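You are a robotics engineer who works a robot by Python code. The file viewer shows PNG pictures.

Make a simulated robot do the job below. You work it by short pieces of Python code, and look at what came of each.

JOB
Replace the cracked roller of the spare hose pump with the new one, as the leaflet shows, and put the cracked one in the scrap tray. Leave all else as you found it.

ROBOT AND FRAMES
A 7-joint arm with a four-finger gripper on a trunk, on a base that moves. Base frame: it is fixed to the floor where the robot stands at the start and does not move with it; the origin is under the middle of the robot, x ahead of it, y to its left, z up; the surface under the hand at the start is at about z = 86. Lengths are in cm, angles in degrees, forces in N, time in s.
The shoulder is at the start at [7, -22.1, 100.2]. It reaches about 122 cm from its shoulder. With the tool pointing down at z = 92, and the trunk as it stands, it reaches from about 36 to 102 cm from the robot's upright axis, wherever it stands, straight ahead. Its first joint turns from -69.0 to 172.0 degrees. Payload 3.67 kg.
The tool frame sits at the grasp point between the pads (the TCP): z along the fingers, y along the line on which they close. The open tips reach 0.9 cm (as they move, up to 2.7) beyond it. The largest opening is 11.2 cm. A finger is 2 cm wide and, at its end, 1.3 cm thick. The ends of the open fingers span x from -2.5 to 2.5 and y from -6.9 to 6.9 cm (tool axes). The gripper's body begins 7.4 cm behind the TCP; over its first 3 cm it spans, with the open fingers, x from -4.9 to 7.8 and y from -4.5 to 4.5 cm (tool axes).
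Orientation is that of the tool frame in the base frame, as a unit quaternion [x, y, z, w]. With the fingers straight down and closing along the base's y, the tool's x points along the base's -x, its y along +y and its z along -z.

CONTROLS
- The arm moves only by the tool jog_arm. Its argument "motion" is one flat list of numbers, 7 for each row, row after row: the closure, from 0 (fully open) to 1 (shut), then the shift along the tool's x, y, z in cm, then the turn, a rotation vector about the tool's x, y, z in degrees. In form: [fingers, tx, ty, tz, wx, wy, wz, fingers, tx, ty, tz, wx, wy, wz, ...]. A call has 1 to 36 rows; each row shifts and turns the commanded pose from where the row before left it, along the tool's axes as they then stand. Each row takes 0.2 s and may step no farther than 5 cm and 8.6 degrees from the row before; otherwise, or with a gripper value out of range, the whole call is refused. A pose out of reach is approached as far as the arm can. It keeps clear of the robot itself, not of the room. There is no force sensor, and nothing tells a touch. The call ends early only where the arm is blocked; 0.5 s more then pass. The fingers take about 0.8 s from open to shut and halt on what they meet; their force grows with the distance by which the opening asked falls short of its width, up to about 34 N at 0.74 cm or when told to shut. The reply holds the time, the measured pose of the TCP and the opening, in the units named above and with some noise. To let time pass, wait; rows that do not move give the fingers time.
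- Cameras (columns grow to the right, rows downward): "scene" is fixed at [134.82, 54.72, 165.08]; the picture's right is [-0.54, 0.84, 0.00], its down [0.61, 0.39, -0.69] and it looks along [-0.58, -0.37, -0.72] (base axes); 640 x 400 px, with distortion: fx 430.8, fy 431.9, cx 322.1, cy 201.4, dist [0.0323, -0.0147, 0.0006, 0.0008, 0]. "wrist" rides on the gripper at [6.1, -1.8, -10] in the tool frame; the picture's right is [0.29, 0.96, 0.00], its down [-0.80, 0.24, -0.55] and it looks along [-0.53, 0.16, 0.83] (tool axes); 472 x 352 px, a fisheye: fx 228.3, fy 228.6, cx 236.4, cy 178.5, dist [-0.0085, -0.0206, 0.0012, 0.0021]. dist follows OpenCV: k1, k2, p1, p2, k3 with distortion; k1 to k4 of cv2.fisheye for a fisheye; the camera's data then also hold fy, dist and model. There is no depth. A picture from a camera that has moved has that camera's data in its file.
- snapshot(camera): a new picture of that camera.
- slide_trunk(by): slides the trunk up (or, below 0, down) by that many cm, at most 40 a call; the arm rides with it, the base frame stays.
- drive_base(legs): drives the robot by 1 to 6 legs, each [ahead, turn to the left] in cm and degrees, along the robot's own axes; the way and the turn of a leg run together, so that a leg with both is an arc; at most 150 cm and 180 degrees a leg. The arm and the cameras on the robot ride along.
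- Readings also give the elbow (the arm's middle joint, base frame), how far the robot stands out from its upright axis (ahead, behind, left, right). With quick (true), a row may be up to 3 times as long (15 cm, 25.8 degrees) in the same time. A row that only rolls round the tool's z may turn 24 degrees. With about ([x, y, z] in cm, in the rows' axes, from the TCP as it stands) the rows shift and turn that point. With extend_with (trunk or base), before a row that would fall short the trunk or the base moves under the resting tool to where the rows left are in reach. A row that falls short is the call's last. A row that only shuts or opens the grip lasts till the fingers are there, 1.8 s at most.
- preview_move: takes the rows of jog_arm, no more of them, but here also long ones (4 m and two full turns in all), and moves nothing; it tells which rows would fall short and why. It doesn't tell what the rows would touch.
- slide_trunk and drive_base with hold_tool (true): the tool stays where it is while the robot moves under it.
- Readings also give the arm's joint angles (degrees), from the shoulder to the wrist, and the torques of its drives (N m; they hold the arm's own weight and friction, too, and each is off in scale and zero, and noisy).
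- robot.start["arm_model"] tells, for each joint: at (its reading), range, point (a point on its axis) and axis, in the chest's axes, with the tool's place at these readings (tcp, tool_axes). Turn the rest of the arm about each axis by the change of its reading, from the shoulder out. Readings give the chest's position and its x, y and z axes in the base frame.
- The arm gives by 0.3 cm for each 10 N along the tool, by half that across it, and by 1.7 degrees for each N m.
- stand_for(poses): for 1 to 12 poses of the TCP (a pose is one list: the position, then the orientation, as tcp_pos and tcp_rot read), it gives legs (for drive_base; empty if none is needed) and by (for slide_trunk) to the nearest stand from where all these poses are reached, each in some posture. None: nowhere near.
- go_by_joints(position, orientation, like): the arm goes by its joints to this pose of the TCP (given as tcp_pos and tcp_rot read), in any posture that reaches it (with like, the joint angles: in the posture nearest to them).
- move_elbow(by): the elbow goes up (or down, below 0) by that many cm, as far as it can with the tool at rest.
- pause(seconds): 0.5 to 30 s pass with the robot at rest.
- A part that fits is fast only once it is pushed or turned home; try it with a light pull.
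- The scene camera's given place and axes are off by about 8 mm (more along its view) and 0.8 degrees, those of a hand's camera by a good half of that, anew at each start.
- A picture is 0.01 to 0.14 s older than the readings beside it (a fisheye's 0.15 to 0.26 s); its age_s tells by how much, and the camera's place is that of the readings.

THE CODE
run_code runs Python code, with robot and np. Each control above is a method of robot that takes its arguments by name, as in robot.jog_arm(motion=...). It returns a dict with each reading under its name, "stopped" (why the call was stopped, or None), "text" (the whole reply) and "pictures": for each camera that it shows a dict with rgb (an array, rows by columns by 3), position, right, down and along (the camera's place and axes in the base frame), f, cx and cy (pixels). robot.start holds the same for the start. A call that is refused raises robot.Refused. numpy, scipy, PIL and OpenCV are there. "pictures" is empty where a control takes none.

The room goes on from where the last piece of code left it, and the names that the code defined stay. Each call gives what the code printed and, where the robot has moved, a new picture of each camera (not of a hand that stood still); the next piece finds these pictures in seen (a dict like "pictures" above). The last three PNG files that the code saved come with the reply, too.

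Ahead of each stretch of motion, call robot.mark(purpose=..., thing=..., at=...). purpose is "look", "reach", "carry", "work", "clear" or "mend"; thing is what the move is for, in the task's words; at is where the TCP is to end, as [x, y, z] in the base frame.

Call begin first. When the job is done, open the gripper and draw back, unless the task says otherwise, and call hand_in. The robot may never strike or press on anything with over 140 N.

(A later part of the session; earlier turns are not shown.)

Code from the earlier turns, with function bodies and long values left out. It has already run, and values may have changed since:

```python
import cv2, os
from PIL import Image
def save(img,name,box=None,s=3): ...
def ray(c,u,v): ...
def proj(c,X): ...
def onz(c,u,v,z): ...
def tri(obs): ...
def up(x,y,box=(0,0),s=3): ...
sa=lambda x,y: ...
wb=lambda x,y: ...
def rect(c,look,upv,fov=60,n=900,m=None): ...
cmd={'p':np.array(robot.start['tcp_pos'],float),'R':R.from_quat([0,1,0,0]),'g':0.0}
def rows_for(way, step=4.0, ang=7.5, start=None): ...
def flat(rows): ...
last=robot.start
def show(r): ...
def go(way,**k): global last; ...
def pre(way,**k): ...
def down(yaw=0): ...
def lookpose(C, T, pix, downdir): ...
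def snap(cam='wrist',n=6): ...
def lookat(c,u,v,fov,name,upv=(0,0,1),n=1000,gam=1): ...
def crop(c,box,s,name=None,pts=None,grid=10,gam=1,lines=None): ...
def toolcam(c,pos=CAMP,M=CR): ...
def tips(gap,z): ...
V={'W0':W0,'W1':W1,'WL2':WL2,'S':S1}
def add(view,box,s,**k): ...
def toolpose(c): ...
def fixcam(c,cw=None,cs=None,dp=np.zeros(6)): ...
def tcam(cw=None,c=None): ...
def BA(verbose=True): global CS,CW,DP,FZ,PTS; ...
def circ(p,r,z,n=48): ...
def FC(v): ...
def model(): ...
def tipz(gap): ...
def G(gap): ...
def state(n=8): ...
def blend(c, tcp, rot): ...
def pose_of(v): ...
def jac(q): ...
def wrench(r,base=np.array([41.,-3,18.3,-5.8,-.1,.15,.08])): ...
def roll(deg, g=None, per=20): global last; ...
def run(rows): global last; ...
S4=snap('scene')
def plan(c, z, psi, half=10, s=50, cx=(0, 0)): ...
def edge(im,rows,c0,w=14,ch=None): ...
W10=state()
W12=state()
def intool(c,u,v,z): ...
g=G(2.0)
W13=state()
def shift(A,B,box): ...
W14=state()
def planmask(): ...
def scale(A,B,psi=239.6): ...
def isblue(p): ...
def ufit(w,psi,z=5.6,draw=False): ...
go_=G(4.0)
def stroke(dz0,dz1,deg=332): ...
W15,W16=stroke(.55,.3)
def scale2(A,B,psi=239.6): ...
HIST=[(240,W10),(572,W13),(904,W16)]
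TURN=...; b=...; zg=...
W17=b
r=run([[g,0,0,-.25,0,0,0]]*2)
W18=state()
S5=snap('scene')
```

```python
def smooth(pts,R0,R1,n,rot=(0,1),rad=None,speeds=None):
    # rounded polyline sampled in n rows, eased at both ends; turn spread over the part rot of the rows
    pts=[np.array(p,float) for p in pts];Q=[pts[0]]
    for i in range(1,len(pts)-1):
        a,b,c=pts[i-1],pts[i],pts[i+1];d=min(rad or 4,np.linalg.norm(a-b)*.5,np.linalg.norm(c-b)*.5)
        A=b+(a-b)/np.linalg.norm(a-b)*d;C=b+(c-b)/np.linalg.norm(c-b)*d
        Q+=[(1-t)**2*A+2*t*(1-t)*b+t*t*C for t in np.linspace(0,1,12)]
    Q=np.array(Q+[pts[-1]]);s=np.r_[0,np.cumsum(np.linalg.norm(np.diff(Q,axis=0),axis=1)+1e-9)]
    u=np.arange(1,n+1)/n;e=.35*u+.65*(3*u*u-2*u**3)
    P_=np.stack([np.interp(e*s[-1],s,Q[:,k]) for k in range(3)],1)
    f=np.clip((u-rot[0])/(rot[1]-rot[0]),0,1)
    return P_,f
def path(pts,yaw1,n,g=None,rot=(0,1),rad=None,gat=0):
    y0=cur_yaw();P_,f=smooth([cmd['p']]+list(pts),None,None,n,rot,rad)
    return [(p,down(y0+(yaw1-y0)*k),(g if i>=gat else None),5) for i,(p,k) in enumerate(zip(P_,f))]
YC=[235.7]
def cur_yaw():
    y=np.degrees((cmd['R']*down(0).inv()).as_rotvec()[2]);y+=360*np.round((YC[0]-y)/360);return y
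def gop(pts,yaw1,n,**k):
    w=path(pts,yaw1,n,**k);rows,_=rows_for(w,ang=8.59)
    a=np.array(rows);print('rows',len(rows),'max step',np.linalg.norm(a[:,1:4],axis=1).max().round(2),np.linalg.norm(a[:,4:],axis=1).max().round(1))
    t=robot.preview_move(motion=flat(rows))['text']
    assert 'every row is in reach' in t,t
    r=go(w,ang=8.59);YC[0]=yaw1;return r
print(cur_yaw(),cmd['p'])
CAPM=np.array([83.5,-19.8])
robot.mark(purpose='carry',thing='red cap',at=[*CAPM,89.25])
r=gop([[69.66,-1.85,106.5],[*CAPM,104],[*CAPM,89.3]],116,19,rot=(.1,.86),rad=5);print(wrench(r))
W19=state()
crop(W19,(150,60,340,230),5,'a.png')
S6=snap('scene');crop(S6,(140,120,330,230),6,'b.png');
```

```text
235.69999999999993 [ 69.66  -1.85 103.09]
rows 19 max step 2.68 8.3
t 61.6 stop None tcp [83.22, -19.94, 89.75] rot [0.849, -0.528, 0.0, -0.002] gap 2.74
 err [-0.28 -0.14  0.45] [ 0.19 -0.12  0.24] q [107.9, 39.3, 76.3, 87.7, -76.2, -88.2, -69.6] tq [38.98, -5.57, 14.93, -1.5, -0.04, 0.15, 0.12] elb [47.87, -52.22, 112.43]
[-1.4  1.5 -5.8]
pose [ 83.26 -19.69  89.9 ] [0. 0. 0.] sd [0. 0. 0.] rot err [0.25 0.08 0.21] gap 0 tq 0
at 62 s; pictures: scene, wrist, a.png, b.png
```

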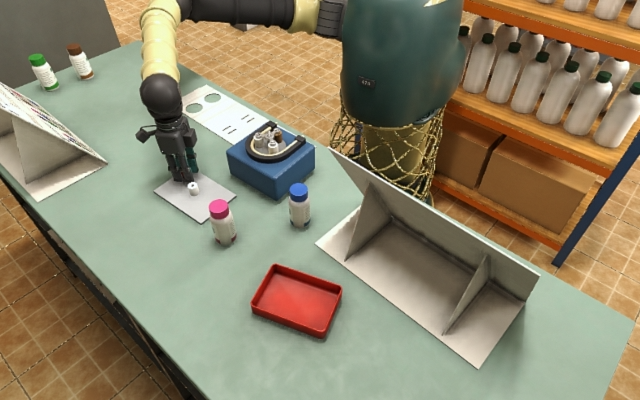

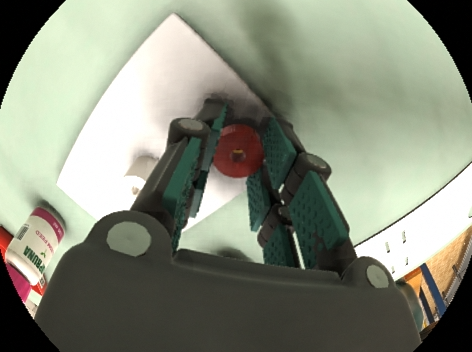

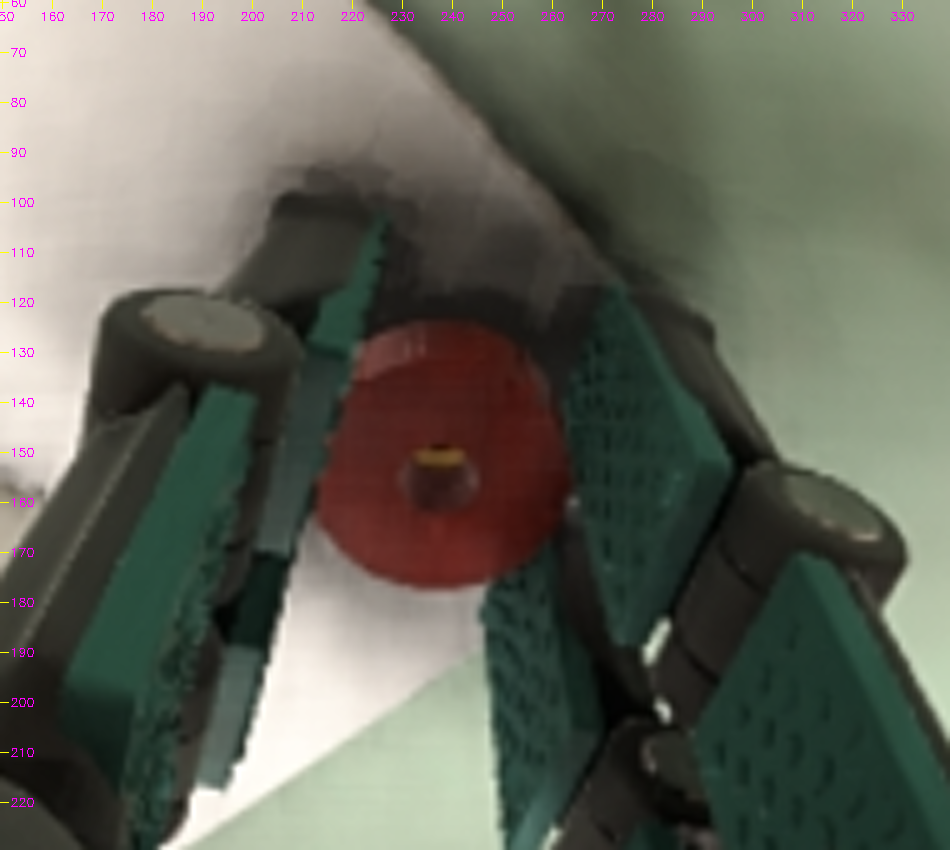

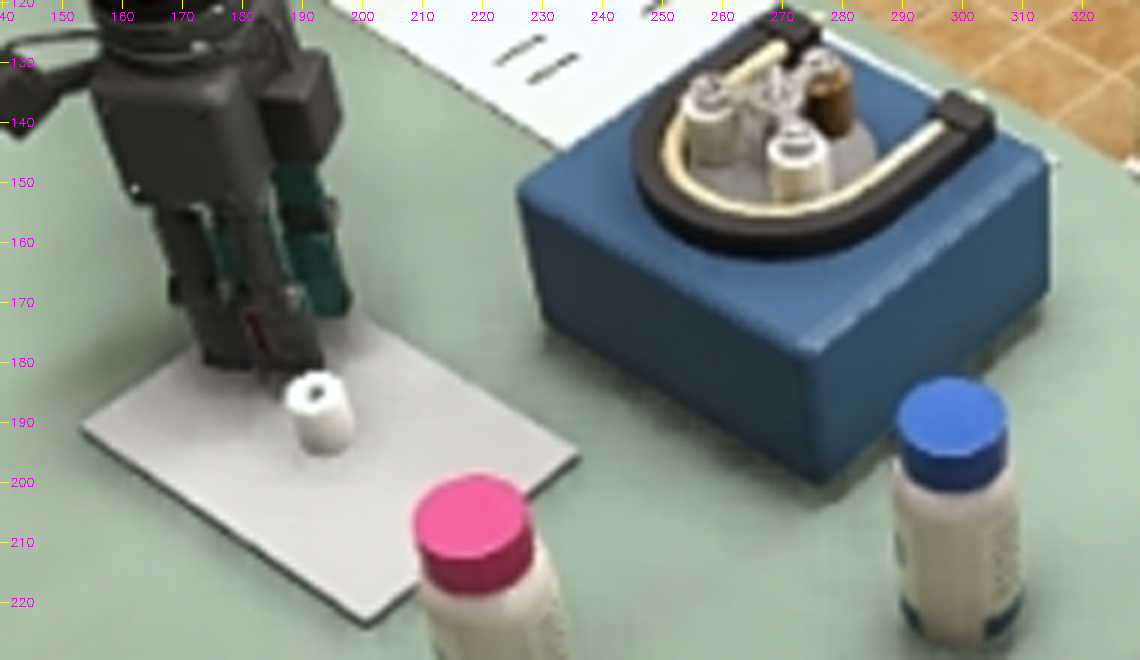

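```python
robot.mark(purpose='clear',thing='red cap',at=[83.4,-19.8,89.75])
r=go([([83.35,-19.85,89.72],None,None),([83.35,-19.85,89.72],None,G(4.4))]);print(wrench(r))
W20=state();V20=blend(W20,r['tcp_pos'],r['tcp_rot'])
crop(W20,(150,60,340,230),5,'a.png',lines=[proj(tcam(),circ([0,0],1.5,1.4))])
S7=snap('scene');crop(S7,(160,150,220,205),14,'b.png');
```

```text
t 62.6 stop None tcp [83.34, -19.97, 89.79] rot [0.848, -0.529, 0.0, -0.002] gap 4.46
 err [-0.01 -0.12  0.07] [ 0.19 -0.12  0.09] q [108.1, 39.4, 76.1, 88.0, -76.1, -88.2, -69.5] tq [45.16, -6.08, 19.95, -2.62, -0.15, 0.08, 0.06] elb [47.36, -52.56, 112.13]
[-1.3  1.2  3.3]
pose [ 83.18 -19.83  89.74] [0. 0. 0.] sd [0. 0. 0.] rot err [0.3  0.12 0.17] gap 0 tq 0
cam-read [-0.16  0.14 -0.05] [0.11 0.24 0.08]
at 63 s; pictures: scene, wrist, a.png, b.png
```

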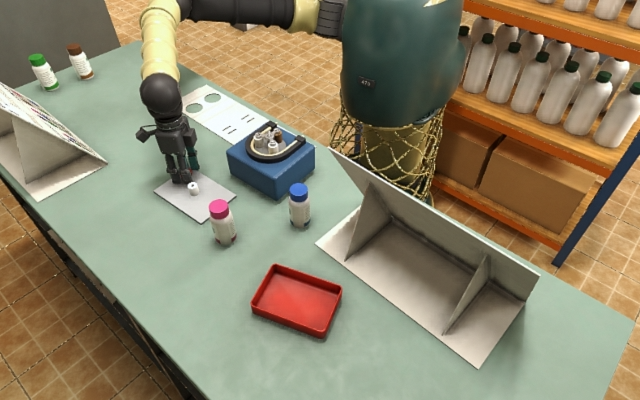

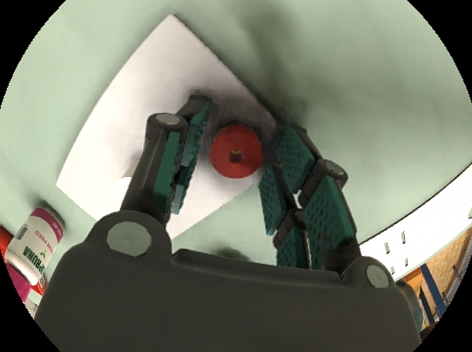

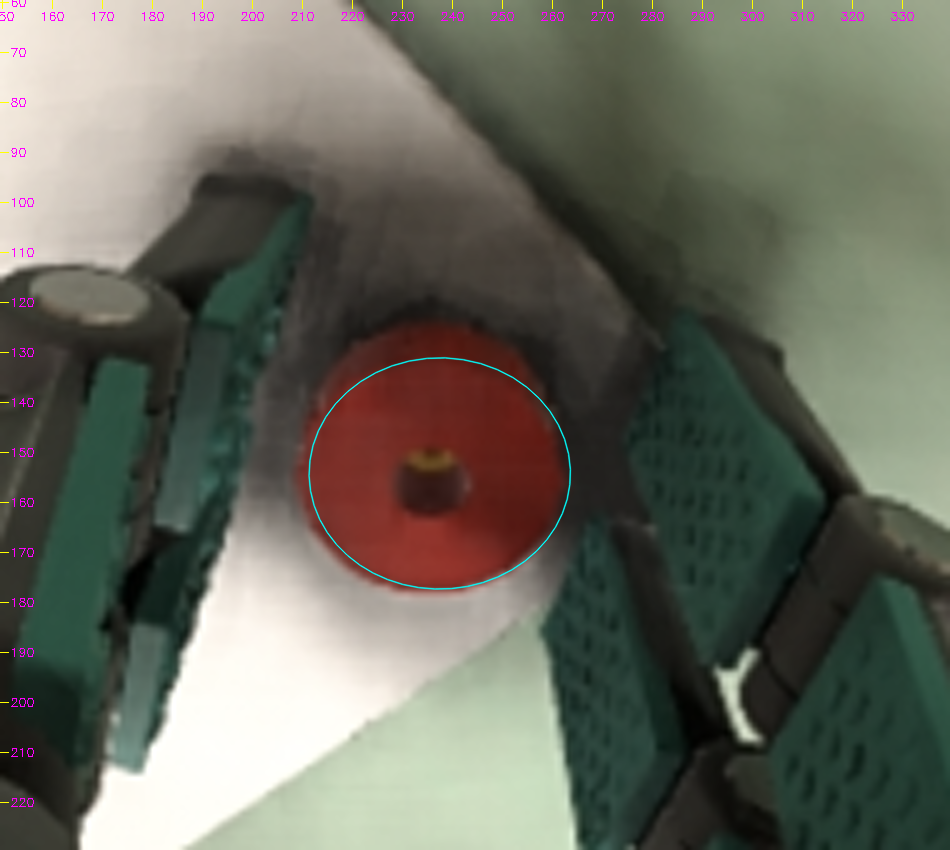

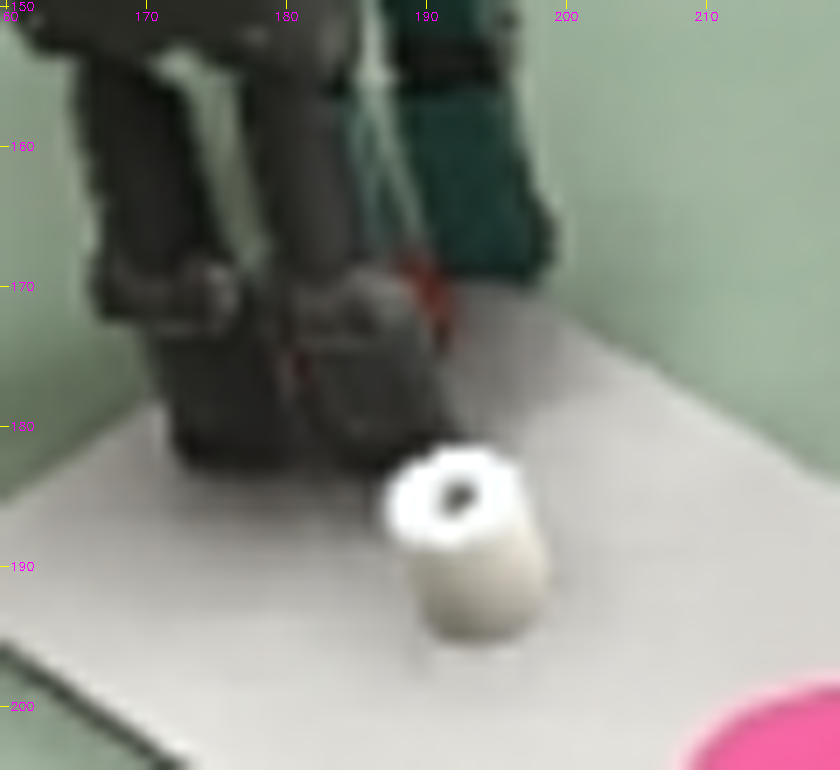

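```python
CAPGRIP=(np.array([83.27,-19.9,89.77]),116)
robot.mark(purpose='reach',thing='retainer',at=[71.0,-2.0,100.5])
r=gop([[83.35,-19.85,106],[71.05,-1.95,107],[71.05,-1.95,103]],-4.3,19,rot=(.15,.92),rad=5,g=G(7.3),gat=6)
W21=state();V['W21']=blend(W21,r['tcp_pos'],r['tcp_rot'])
crop(W21,(190,55,300,175),9,'a.png')
S8=snap('scene');crop(S8,(145,150,245,230),10,'b.png')
crop(W21,(0,0,300,260),4,'c.png',grid=20,gam=1.5);
```

```text
rows 19 max step 2.75 8.2
t 66.9 stop None tcp [70.87, -1.94, 103.06] rot [0.039, 0.999, -0.001, 0.001] gap 7.24
 err [-0.18  0.01  0.06] [-0.12 -0.11 -0.17] q [127.4, 27.2, 68.5, 97.5, -57.9, -84.1, 66.7] tq [39.87, -2.96, 17.28, -6.81, -0.29, 0.25, 0.07] elb [45.7, -42.9, 128.16]
pose [ 71.    -1.89 103.05] [0. 0. 0.] sd [0. 0. 0.] rot err [-0.04 -0.3  -0.06] gap 0 tq 0
cam-read [ 0.13  0.05 -0.01] [ 0.07 -0.19  0.11]
at 67 s; pictures: scene, wrist, a.png, b.png, c.png
```

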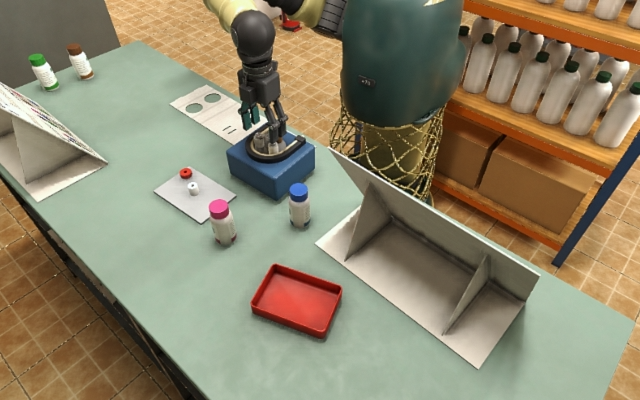

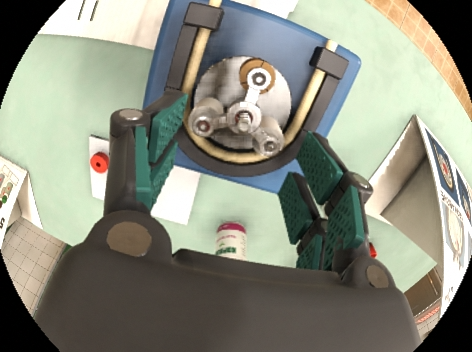

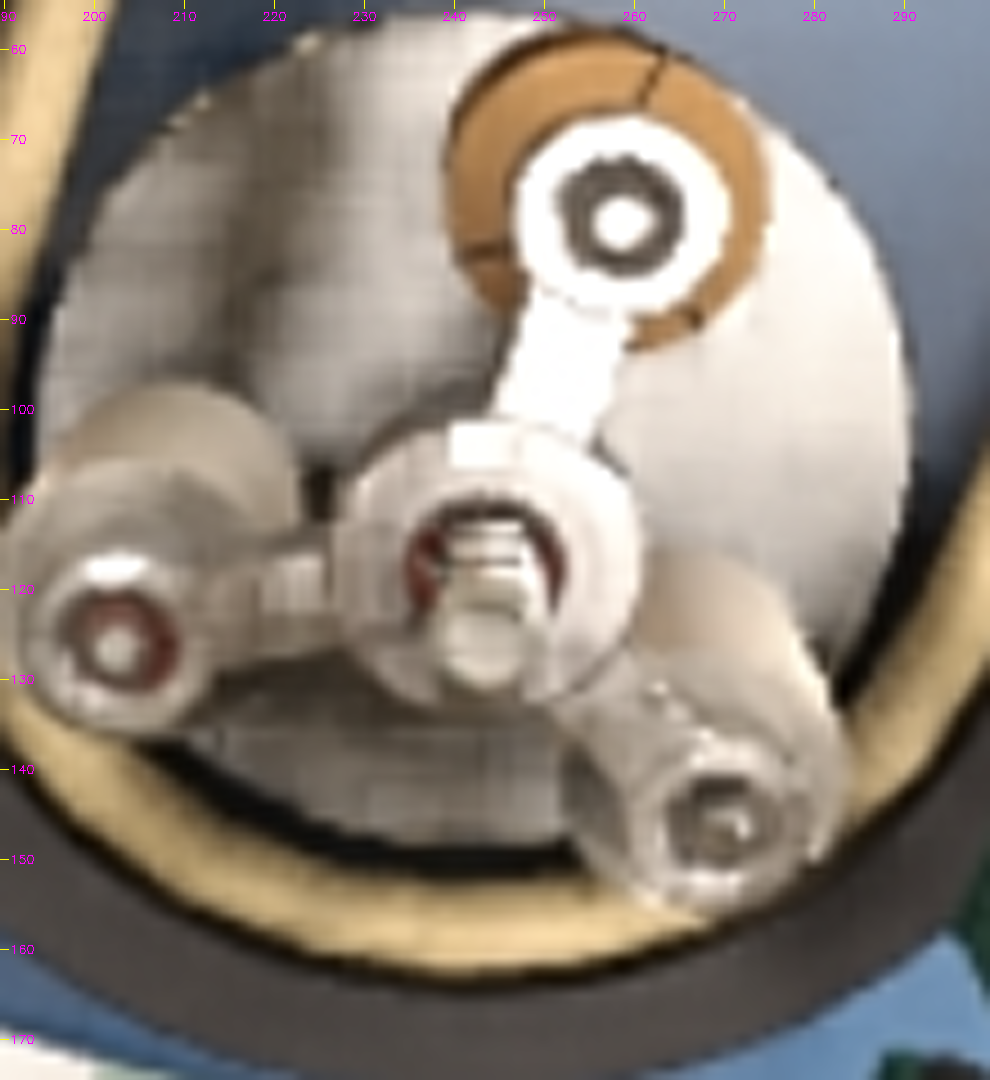

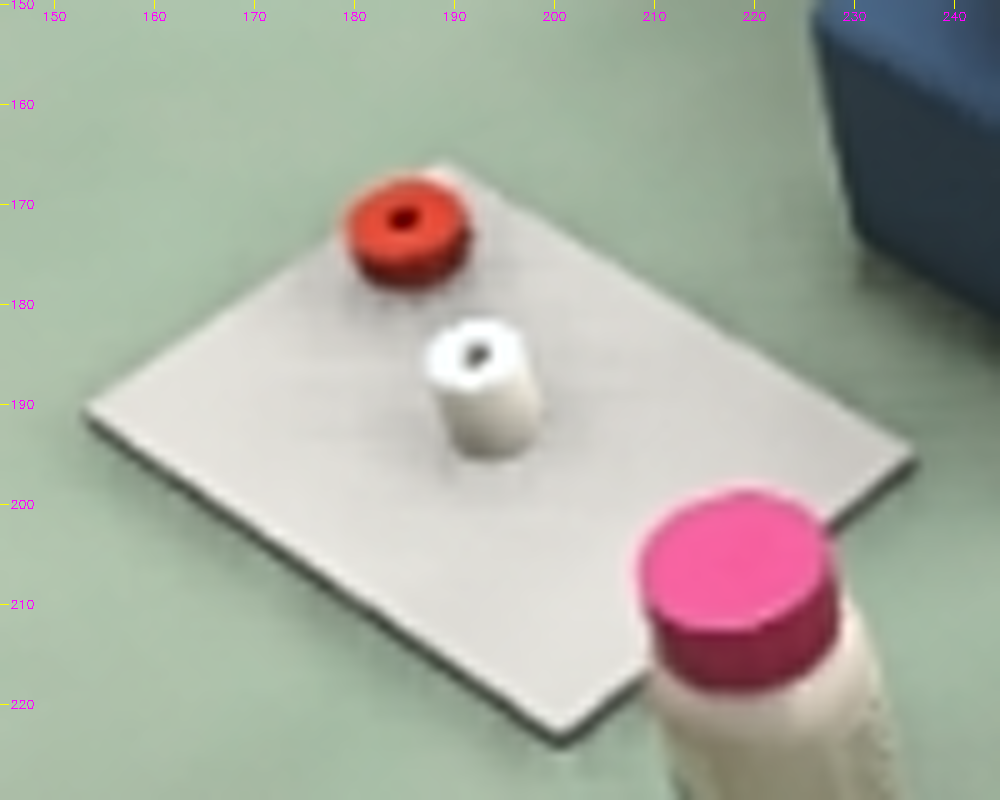

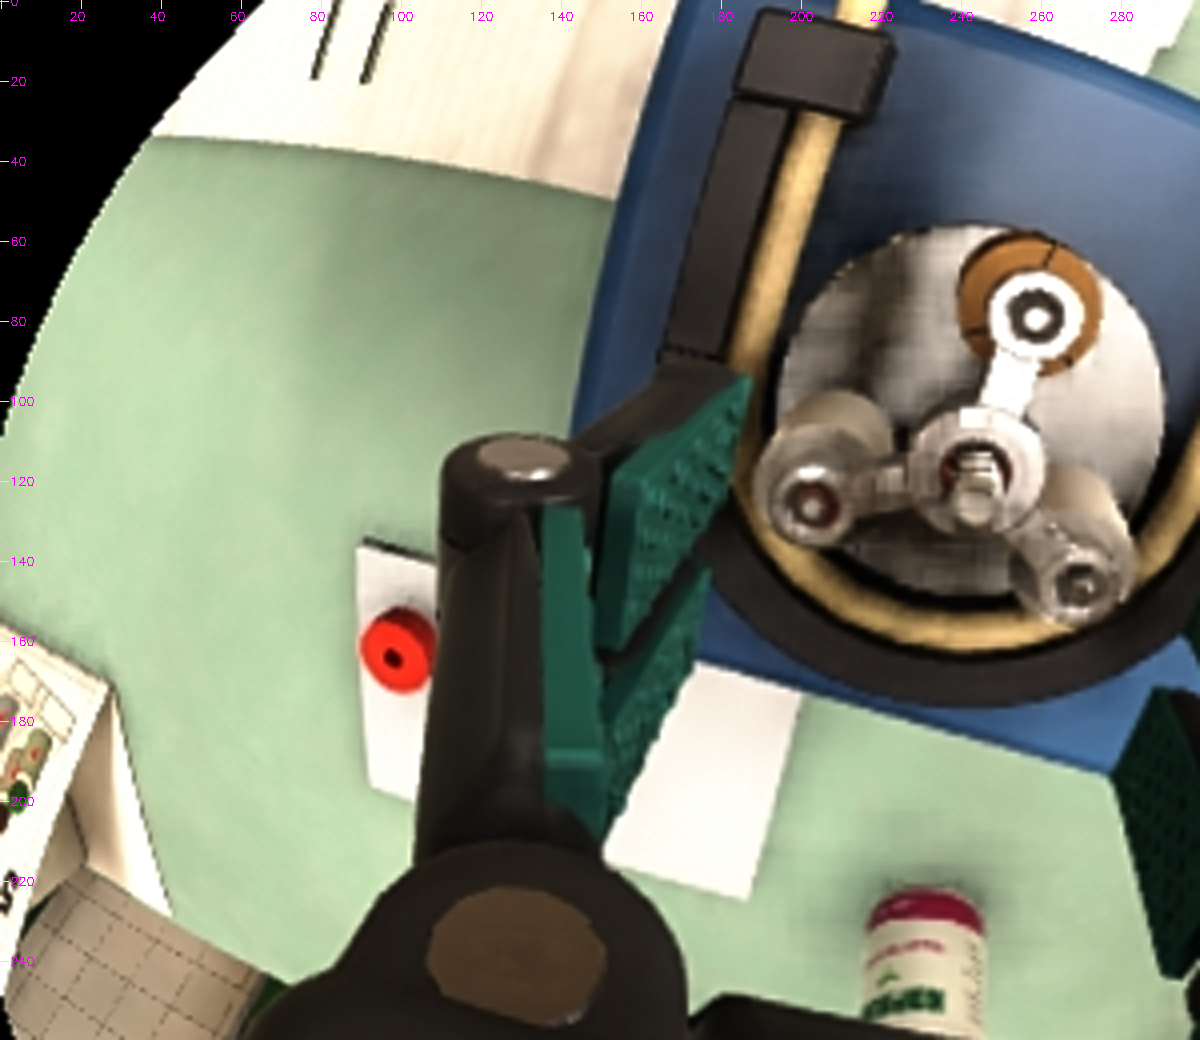

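```python
c=fixcam(V['W21']);bx=(190,55)
E={k:onz(c,*up(*xy,bx,9),98.62) for k,xy in dict(F=(620,216),L=(122,642),R=(719,827),H=(486,567)).items()}
Pn={k:onz(c,*up(*xy,bx,9),98.7) for k,xy in dict(F=(621,222),L=(114,646),R=(727,827)).items()}
for k in E: print(k,E[k].round(2),Pn.get(k,E[k]).round(2))
def tri_pose(D):
    cen=(D['F']+D['L']+D['R'])/3
    a=[(np.degrees(np.arctan2(*(D[k]-cen)[[1,0]]))-o+180)%360-180 for k,o in(('F',180),('L',-60),('R',60))]
    return cen.round(3),np.round(a,2),[np.hypot(*(D[k]-cen)[:2]).round(2) for k in 'FLR']
print(tri_pose(E),tri_pose(Pn))
print('shaft',onz(c,*up(480,645,bx,9),100.1))
cen=tri_pose(E)[0]
L=[circ(E[k],r_,z) for k in 'FLR' for r_,z in((.75,98.62),(.45,98.62),(.75,97.9))]+[circ(E['H'],1.15,98.62),circ(E['H'],.58,98.62)]+[circ(Pn[k],1.2,97.85) for k in 'FLR']
crop(c,(190,55,300,175),9,'a.png',lines=[proj(c,l) for l in L])
S8c=fixcam(S8);crop(S8c,(245,120,295,160),20,'b.png')
crop(S6,(245,120,295,160),20,'c.png',lines=[proj(S8c,l) for l in [circ(E[k],r_,z) for k in 'FLR' for r_,z in((.75,98.62),)]+[circ(Pn[k],1.2,97.85) for k in 'FLR']+[circ(cen,.3,100.1)]]);
```

```text
F [66.81 -1.5  98.62] [66.85 -1.49 98.7 ]
L [70.79 -4.35 98.62] [70.8 -4.4 98.7]
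R [71.3   0.5  98.62] [71.25  0.54 98.7 ]
H [69.62 -1.8  98.62] [69.62 -1.8  98.62]
(array([69.634, -1.781, 98.62 ]), array([-5.75, -5.75, -6.07]), [np.float64(2.83), np.float64(2.82), np.float64(2.82)]) (array([69.632, -1.781, 98.7  ]), array([-5.98, -5.89, -4.8 ]), [np.float64(2.8), np.float64(2.87), np.float64(2.83)])
shaft [ 69.70264781  -1.85692451 100.1       ]
at 67 s; pictures: a.png, b.png, c.png
```

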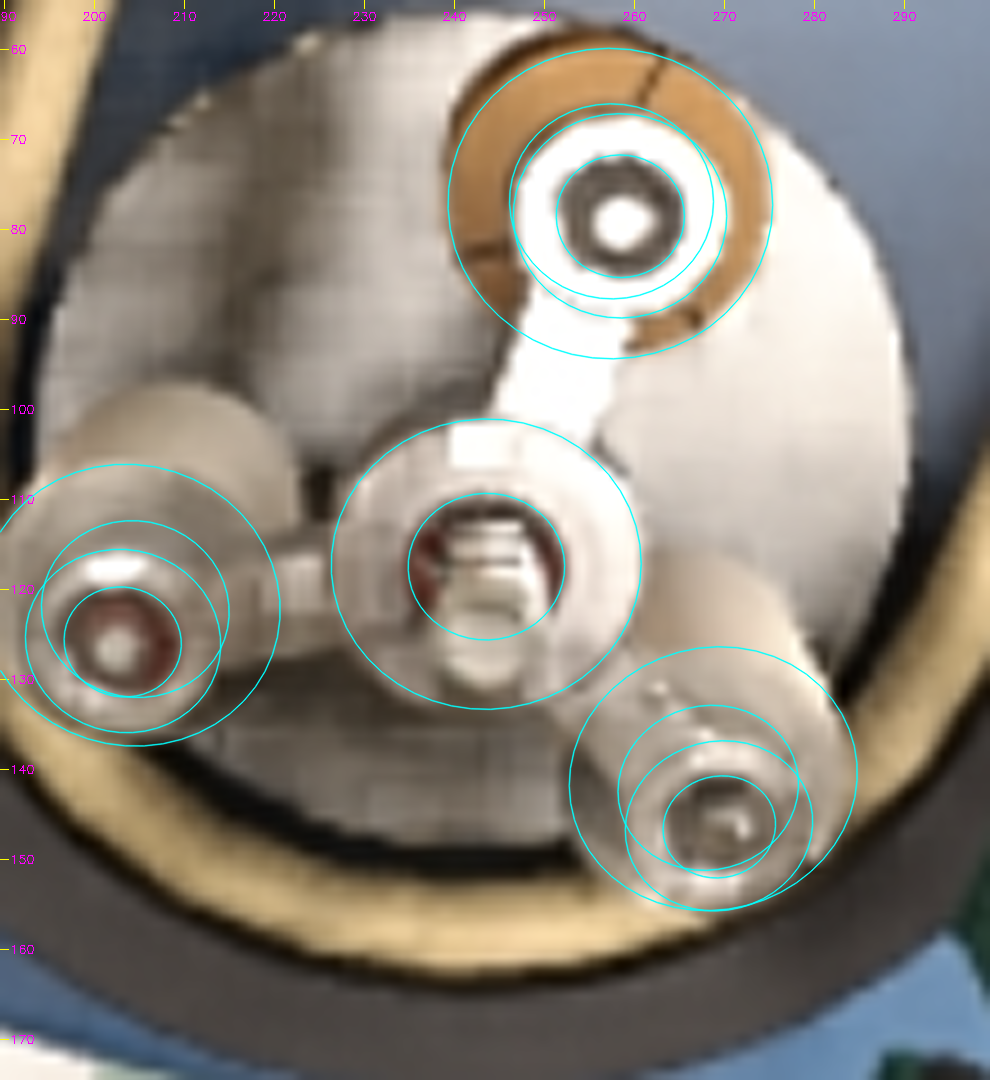

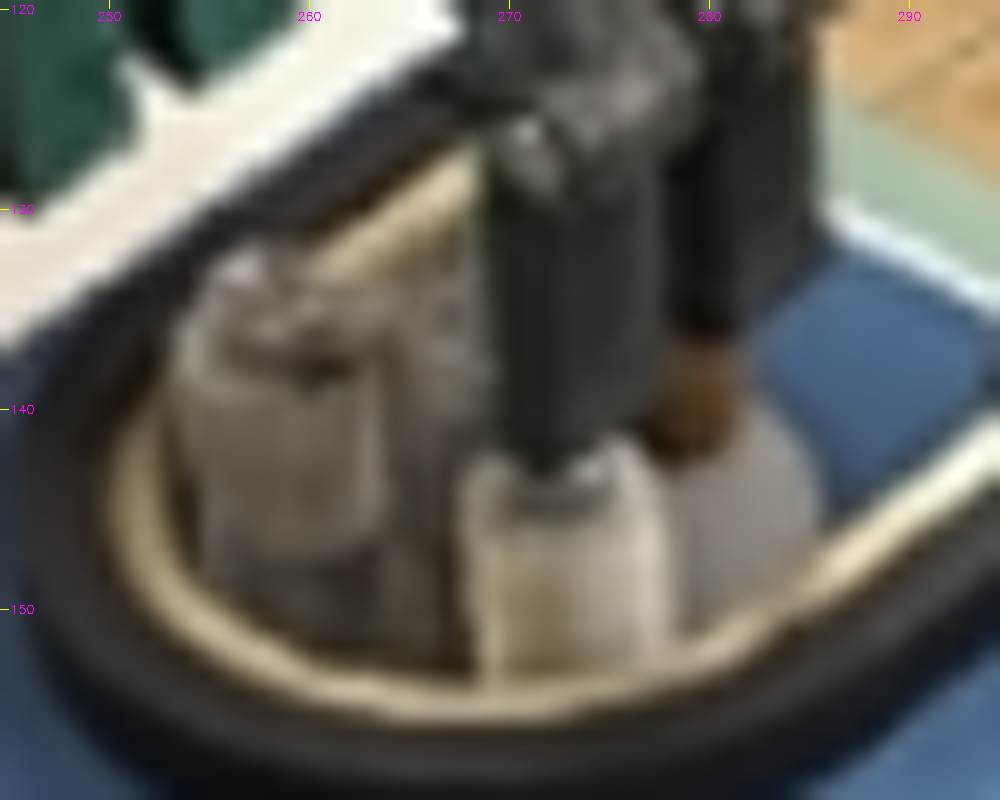

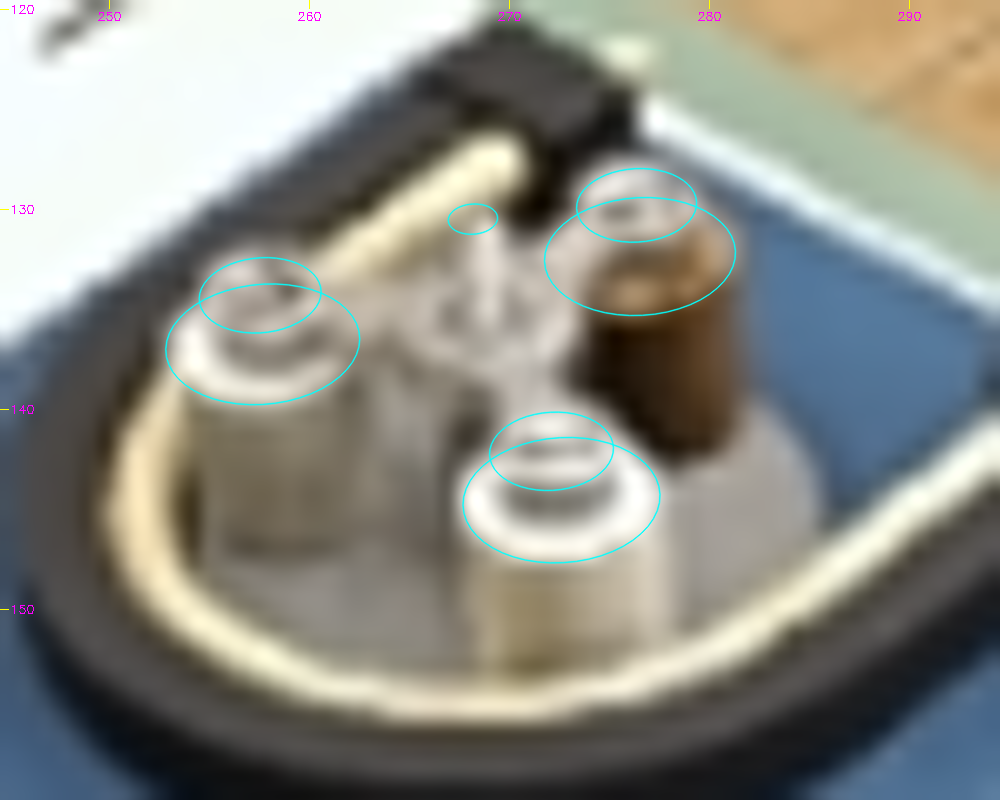

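```python
PY=-5.8
r=go([([71.12,-1.94,100.5],down(PY),G(7.0),1.3)]);YC[0]=PY
W22=state();V['W22']=blend(W22,r['tcp_pos'],r['tcp_rot'])
def spid(z,dx=0,dy=0):
    C=[(4.23+dx,dy),(dx,2.44+dy),(dx,-2.44+dy)]
    return [circ(p,r_,z) for p in C for r_ in(.75,.45)]+[circ((1.41+dx,dy),1.15,z),circ((1.41+dx,dy),.58,z)]
crop(W22,(175,60,305,185),8,'a.png',lines=[proj(tcam(),l) for l in spid(1.88)],pts=proj(tcam(),tips(7.0,2.35)))
crop(W22,(175,60,305,185),8,'b.png');
```

```text
t 67.8 stop None tcp [70.95, -1.93, 100.64] rot [0.052, 0.999, 0.0, 0.001] gap 6.94
 err [-0.17  0.01  0.14] [-0.01 -0.11 -0.16] q [126.3, 27.3, 67.6, 98.8, -59.1, -82.3, 68.8] tq [40.44, -2.18, 17.31, -6.3, -0.24, 0.19, 0.06] elb [46.3, -43.07, 127.41]
pose [ 70.82  -1.94 100.59] [0. 0. 0.] sd [0. 0. 0.] rot err [ 0.13 -0.2   0.04] gap 0 tq 0
cam-read [-0.13 -0.01 -0.05] [ 0.13 -0.09  0.2 ]
at 68 s; pictures: scene, wrist, a.png, b.png
```

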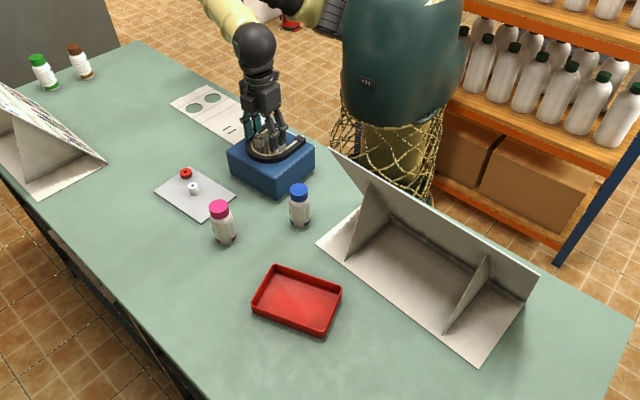

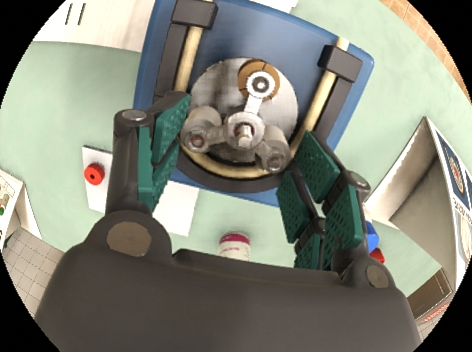

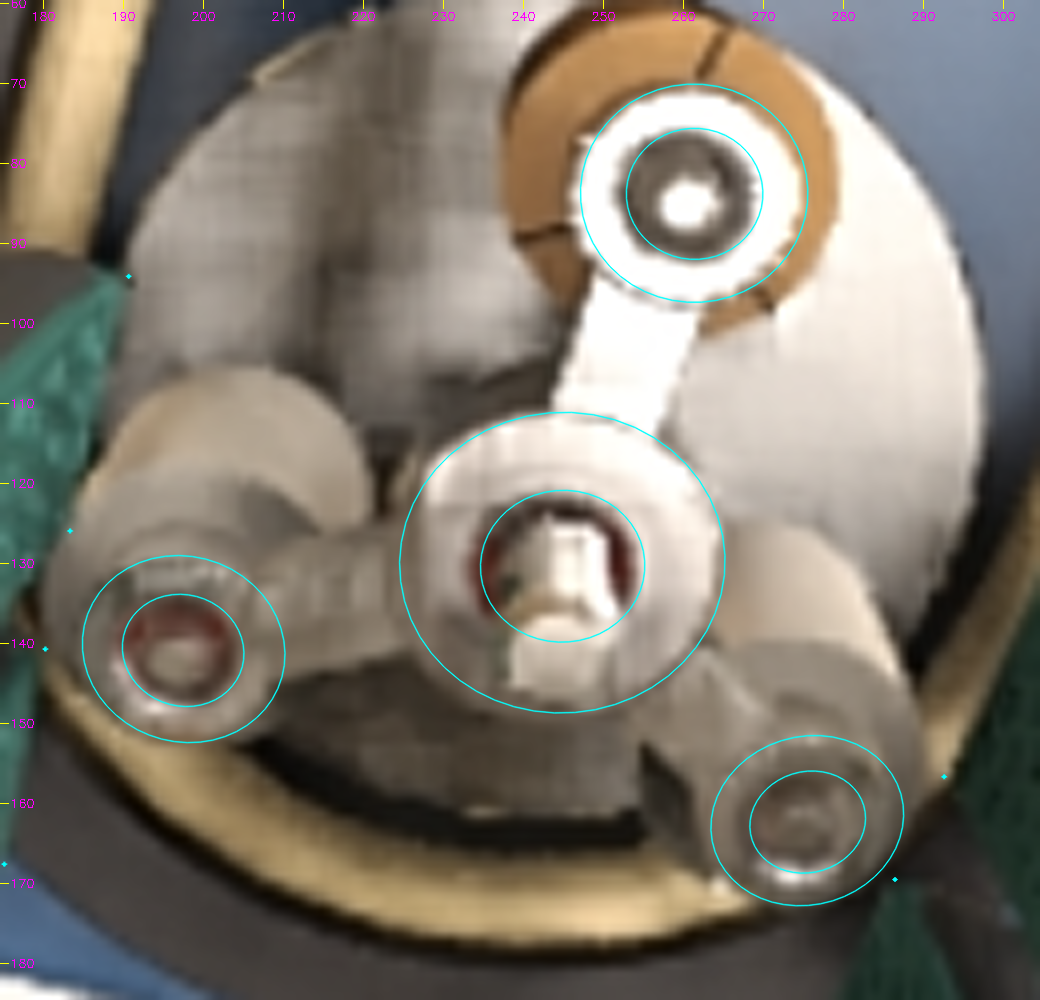

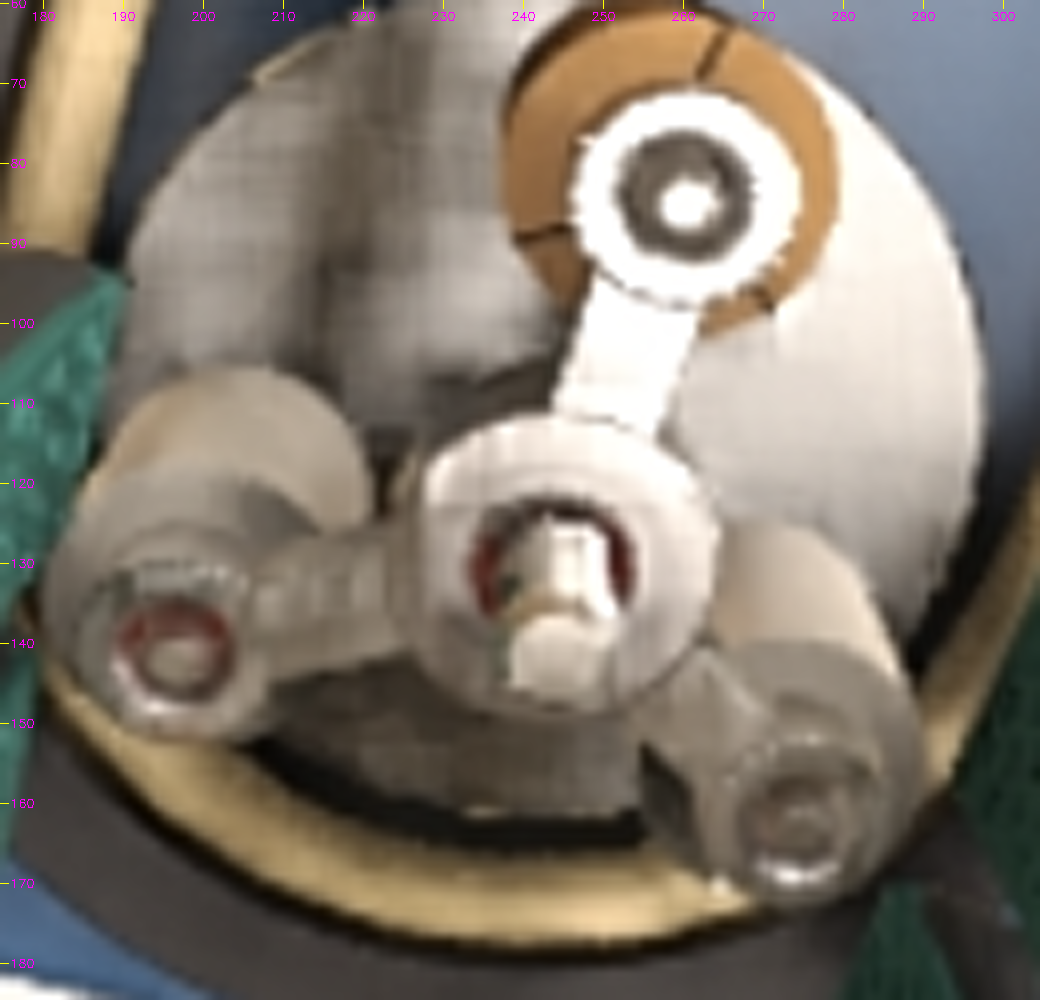

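```python
r=go([([71.12,-1.97,100.45],None,G(5.4))])
W23=state();V['W23']=blend(W23,r['tcp_pos'],r['tcp_rot']);SP_CMD=cmd['p'].copy()
robot.mark(purpose='carry',thing='retainer',at=[73.4,-22,88.7])
r=go([([71.1,-1.97,101.25],None,None,.4)]);print(wrench(r))
W24=state();V['W24']=blend(W24,r['tcp_pos'],r['tcp_rot'])
Image.fromarray(np.hstack([crop(W23,(175,55,305,185),6),crop(W24,(175,55,305,185),6)])).save('a.png')
```

```text
t 68.6 stop None tcp [70.96, -1.93, 100.63] rot [0.052, 0.999, 0.001, 0.001] gap 5.81
 err [-0.16  0.04  0.18] [ 0.11 -0.12 -0.16] q [126.3, 27.3, 67.6, 98.8, -59.0, -82.2, 68.8] tq [38.53, -1.84, 16.19, -5.48, -0.43, 0.26, 0.05] elb [46.3, -43.07, 127.41]
pose [ 70.84  -1.94 100.59] [0. 0. 0.] sd [0. 0. 0.] rot err [ 0.16 -0.21  0.02] gap 0 tq 0
cam-read [-0.12 -0.01 -0.04] [ 0.05 -0.09  0.18]
t 69.5 stop None tcp [71.0, -2.02, 101.32] rot [0.052, 0.999, 0.001, 0.001] gap 5.81
 err [-0.1  -0.05  0.07] [ 0.11 -0.12 -0.16] q [126.8, 27.3, 67.6, 98.4, -58.6, -82.6, 68.5] tq [39.96, -3.02, 17.03, -6.73, -0.23, 0.12, 0.05] elb [46.0, -42.88, 127.57]
[ 0.9 -0.6 -1.2]
pose [ 71.01  -1.95 101.33] [0. 0. 0.] sd [0. 0. 0.] rot err [ 0.17 -0.26 -0.03] gap 0 tq 0
cam-read [0.01 0.07 0.01] [ 0.06 -0.14  0.13]
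at 70 s; pictures: scene, wrist, a.png
```

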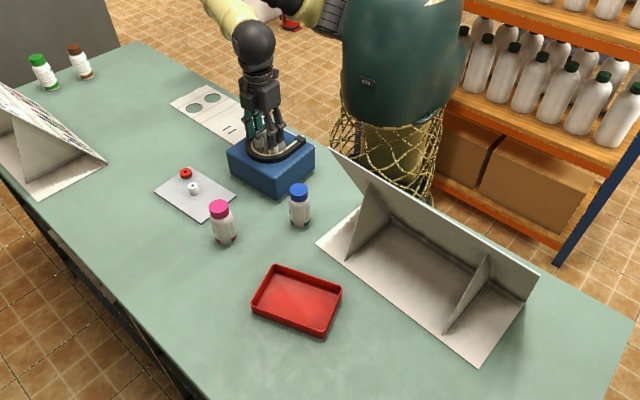

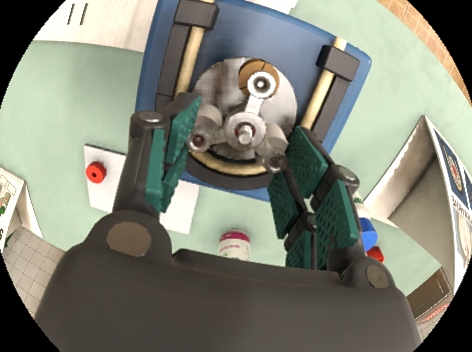

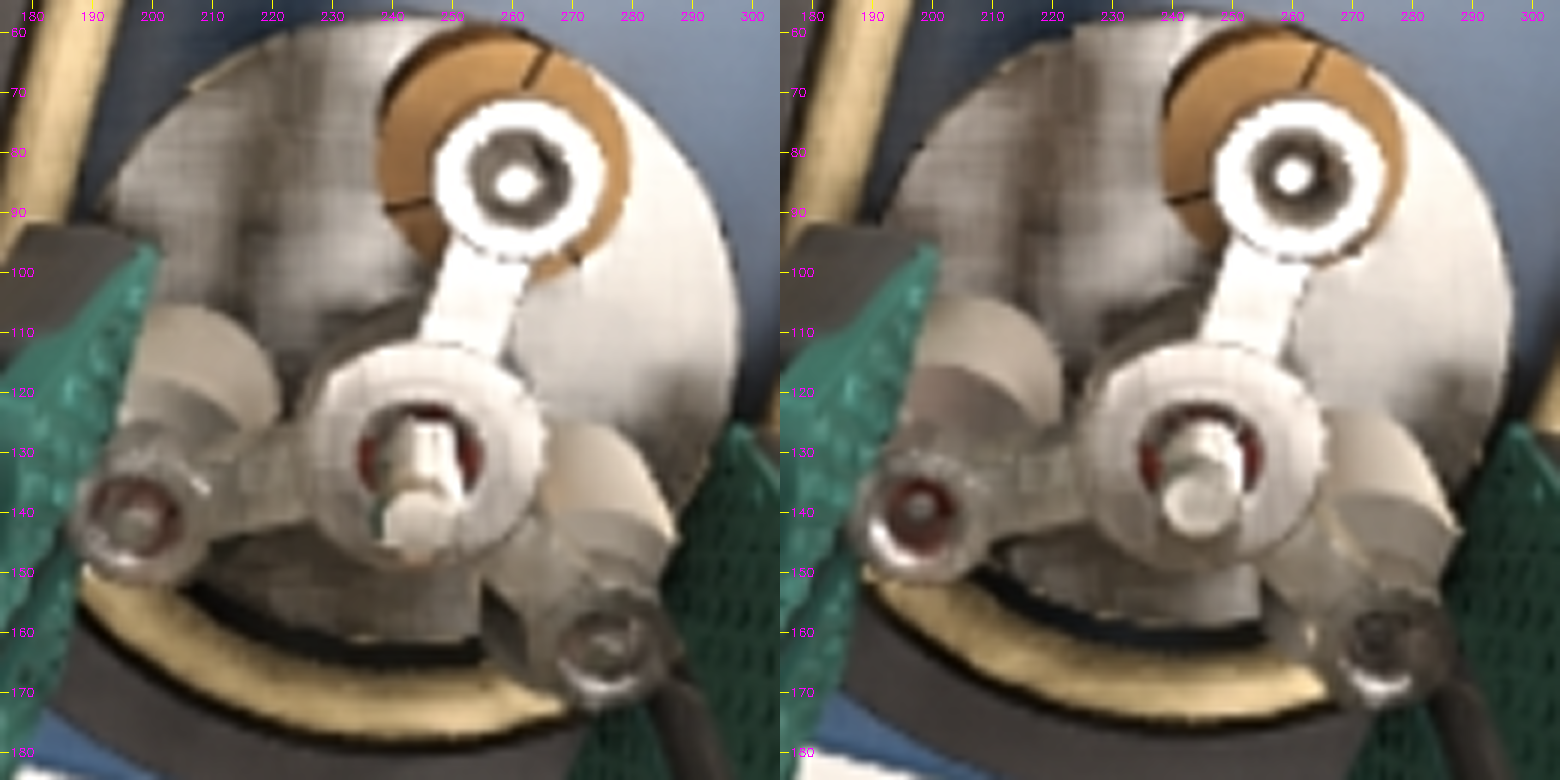

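```python
SPT=np.array([73.4,-22.0])
r=go([([71.1,-1.97,103.2],None,None,1.0)]+[]) if False else None
w=[([71.1,-1.97,102.1],None,None,1.0),([71.1,-1.97,103.3],None,None,1.3)]
P_,f=smooth([[71.1,-1.97,103.3],[71.1,-1.97,106],[*SPT,104],[*SPT,89.6]],None,None,12,rad=5)
w+=[(p,None,None,5) for p in P_]+[([*SPT,88.75],None,None,.45)]
pre(w);r=go(w);print(wrench(r))
W25=state();V25=blend(W25,r['tcp_pos'],r['tcp_rot'])
Image.fromarray(np.hstack([crop(W24,(175,55,305,185),6),crop(W25,(175,55,305,185),6)])).save('a.png')
S9=snap('scene');crop(S9,(170,110,310,180),9,'b.png');
```

```text
16 every row is in reach
t 73.1 stop None tcp [73.33, -22.04, 88.67] rot [0.052, 0.999, 0.001, 0.001] gap 5.81
 err [-0.07 -0.04 -0.08] [ 0.11 -0.12 -0.16] q [121.4, 45.3, 60.2, 104.4, -70.5, -79.0, 57.4] tq [39.01, -10.54, 19.15, -4.2, -0.06, 0.08, 0.05] elb [40.82, -56.51, 118.81]
[-0.7  1.6 -1.3]
pose [ 73.39 -21.95  88.76] [0. 0. 0.] sd [0. 0. 0.] rot err [ 0.13 -0.29 -0.1 ] gap 0 tq 0
cam-read [0.06 0.09 0.09] [ 0.02 -0.17  0.06]
at 73 s; pictures: scene, wrist, a.png, b.png
```

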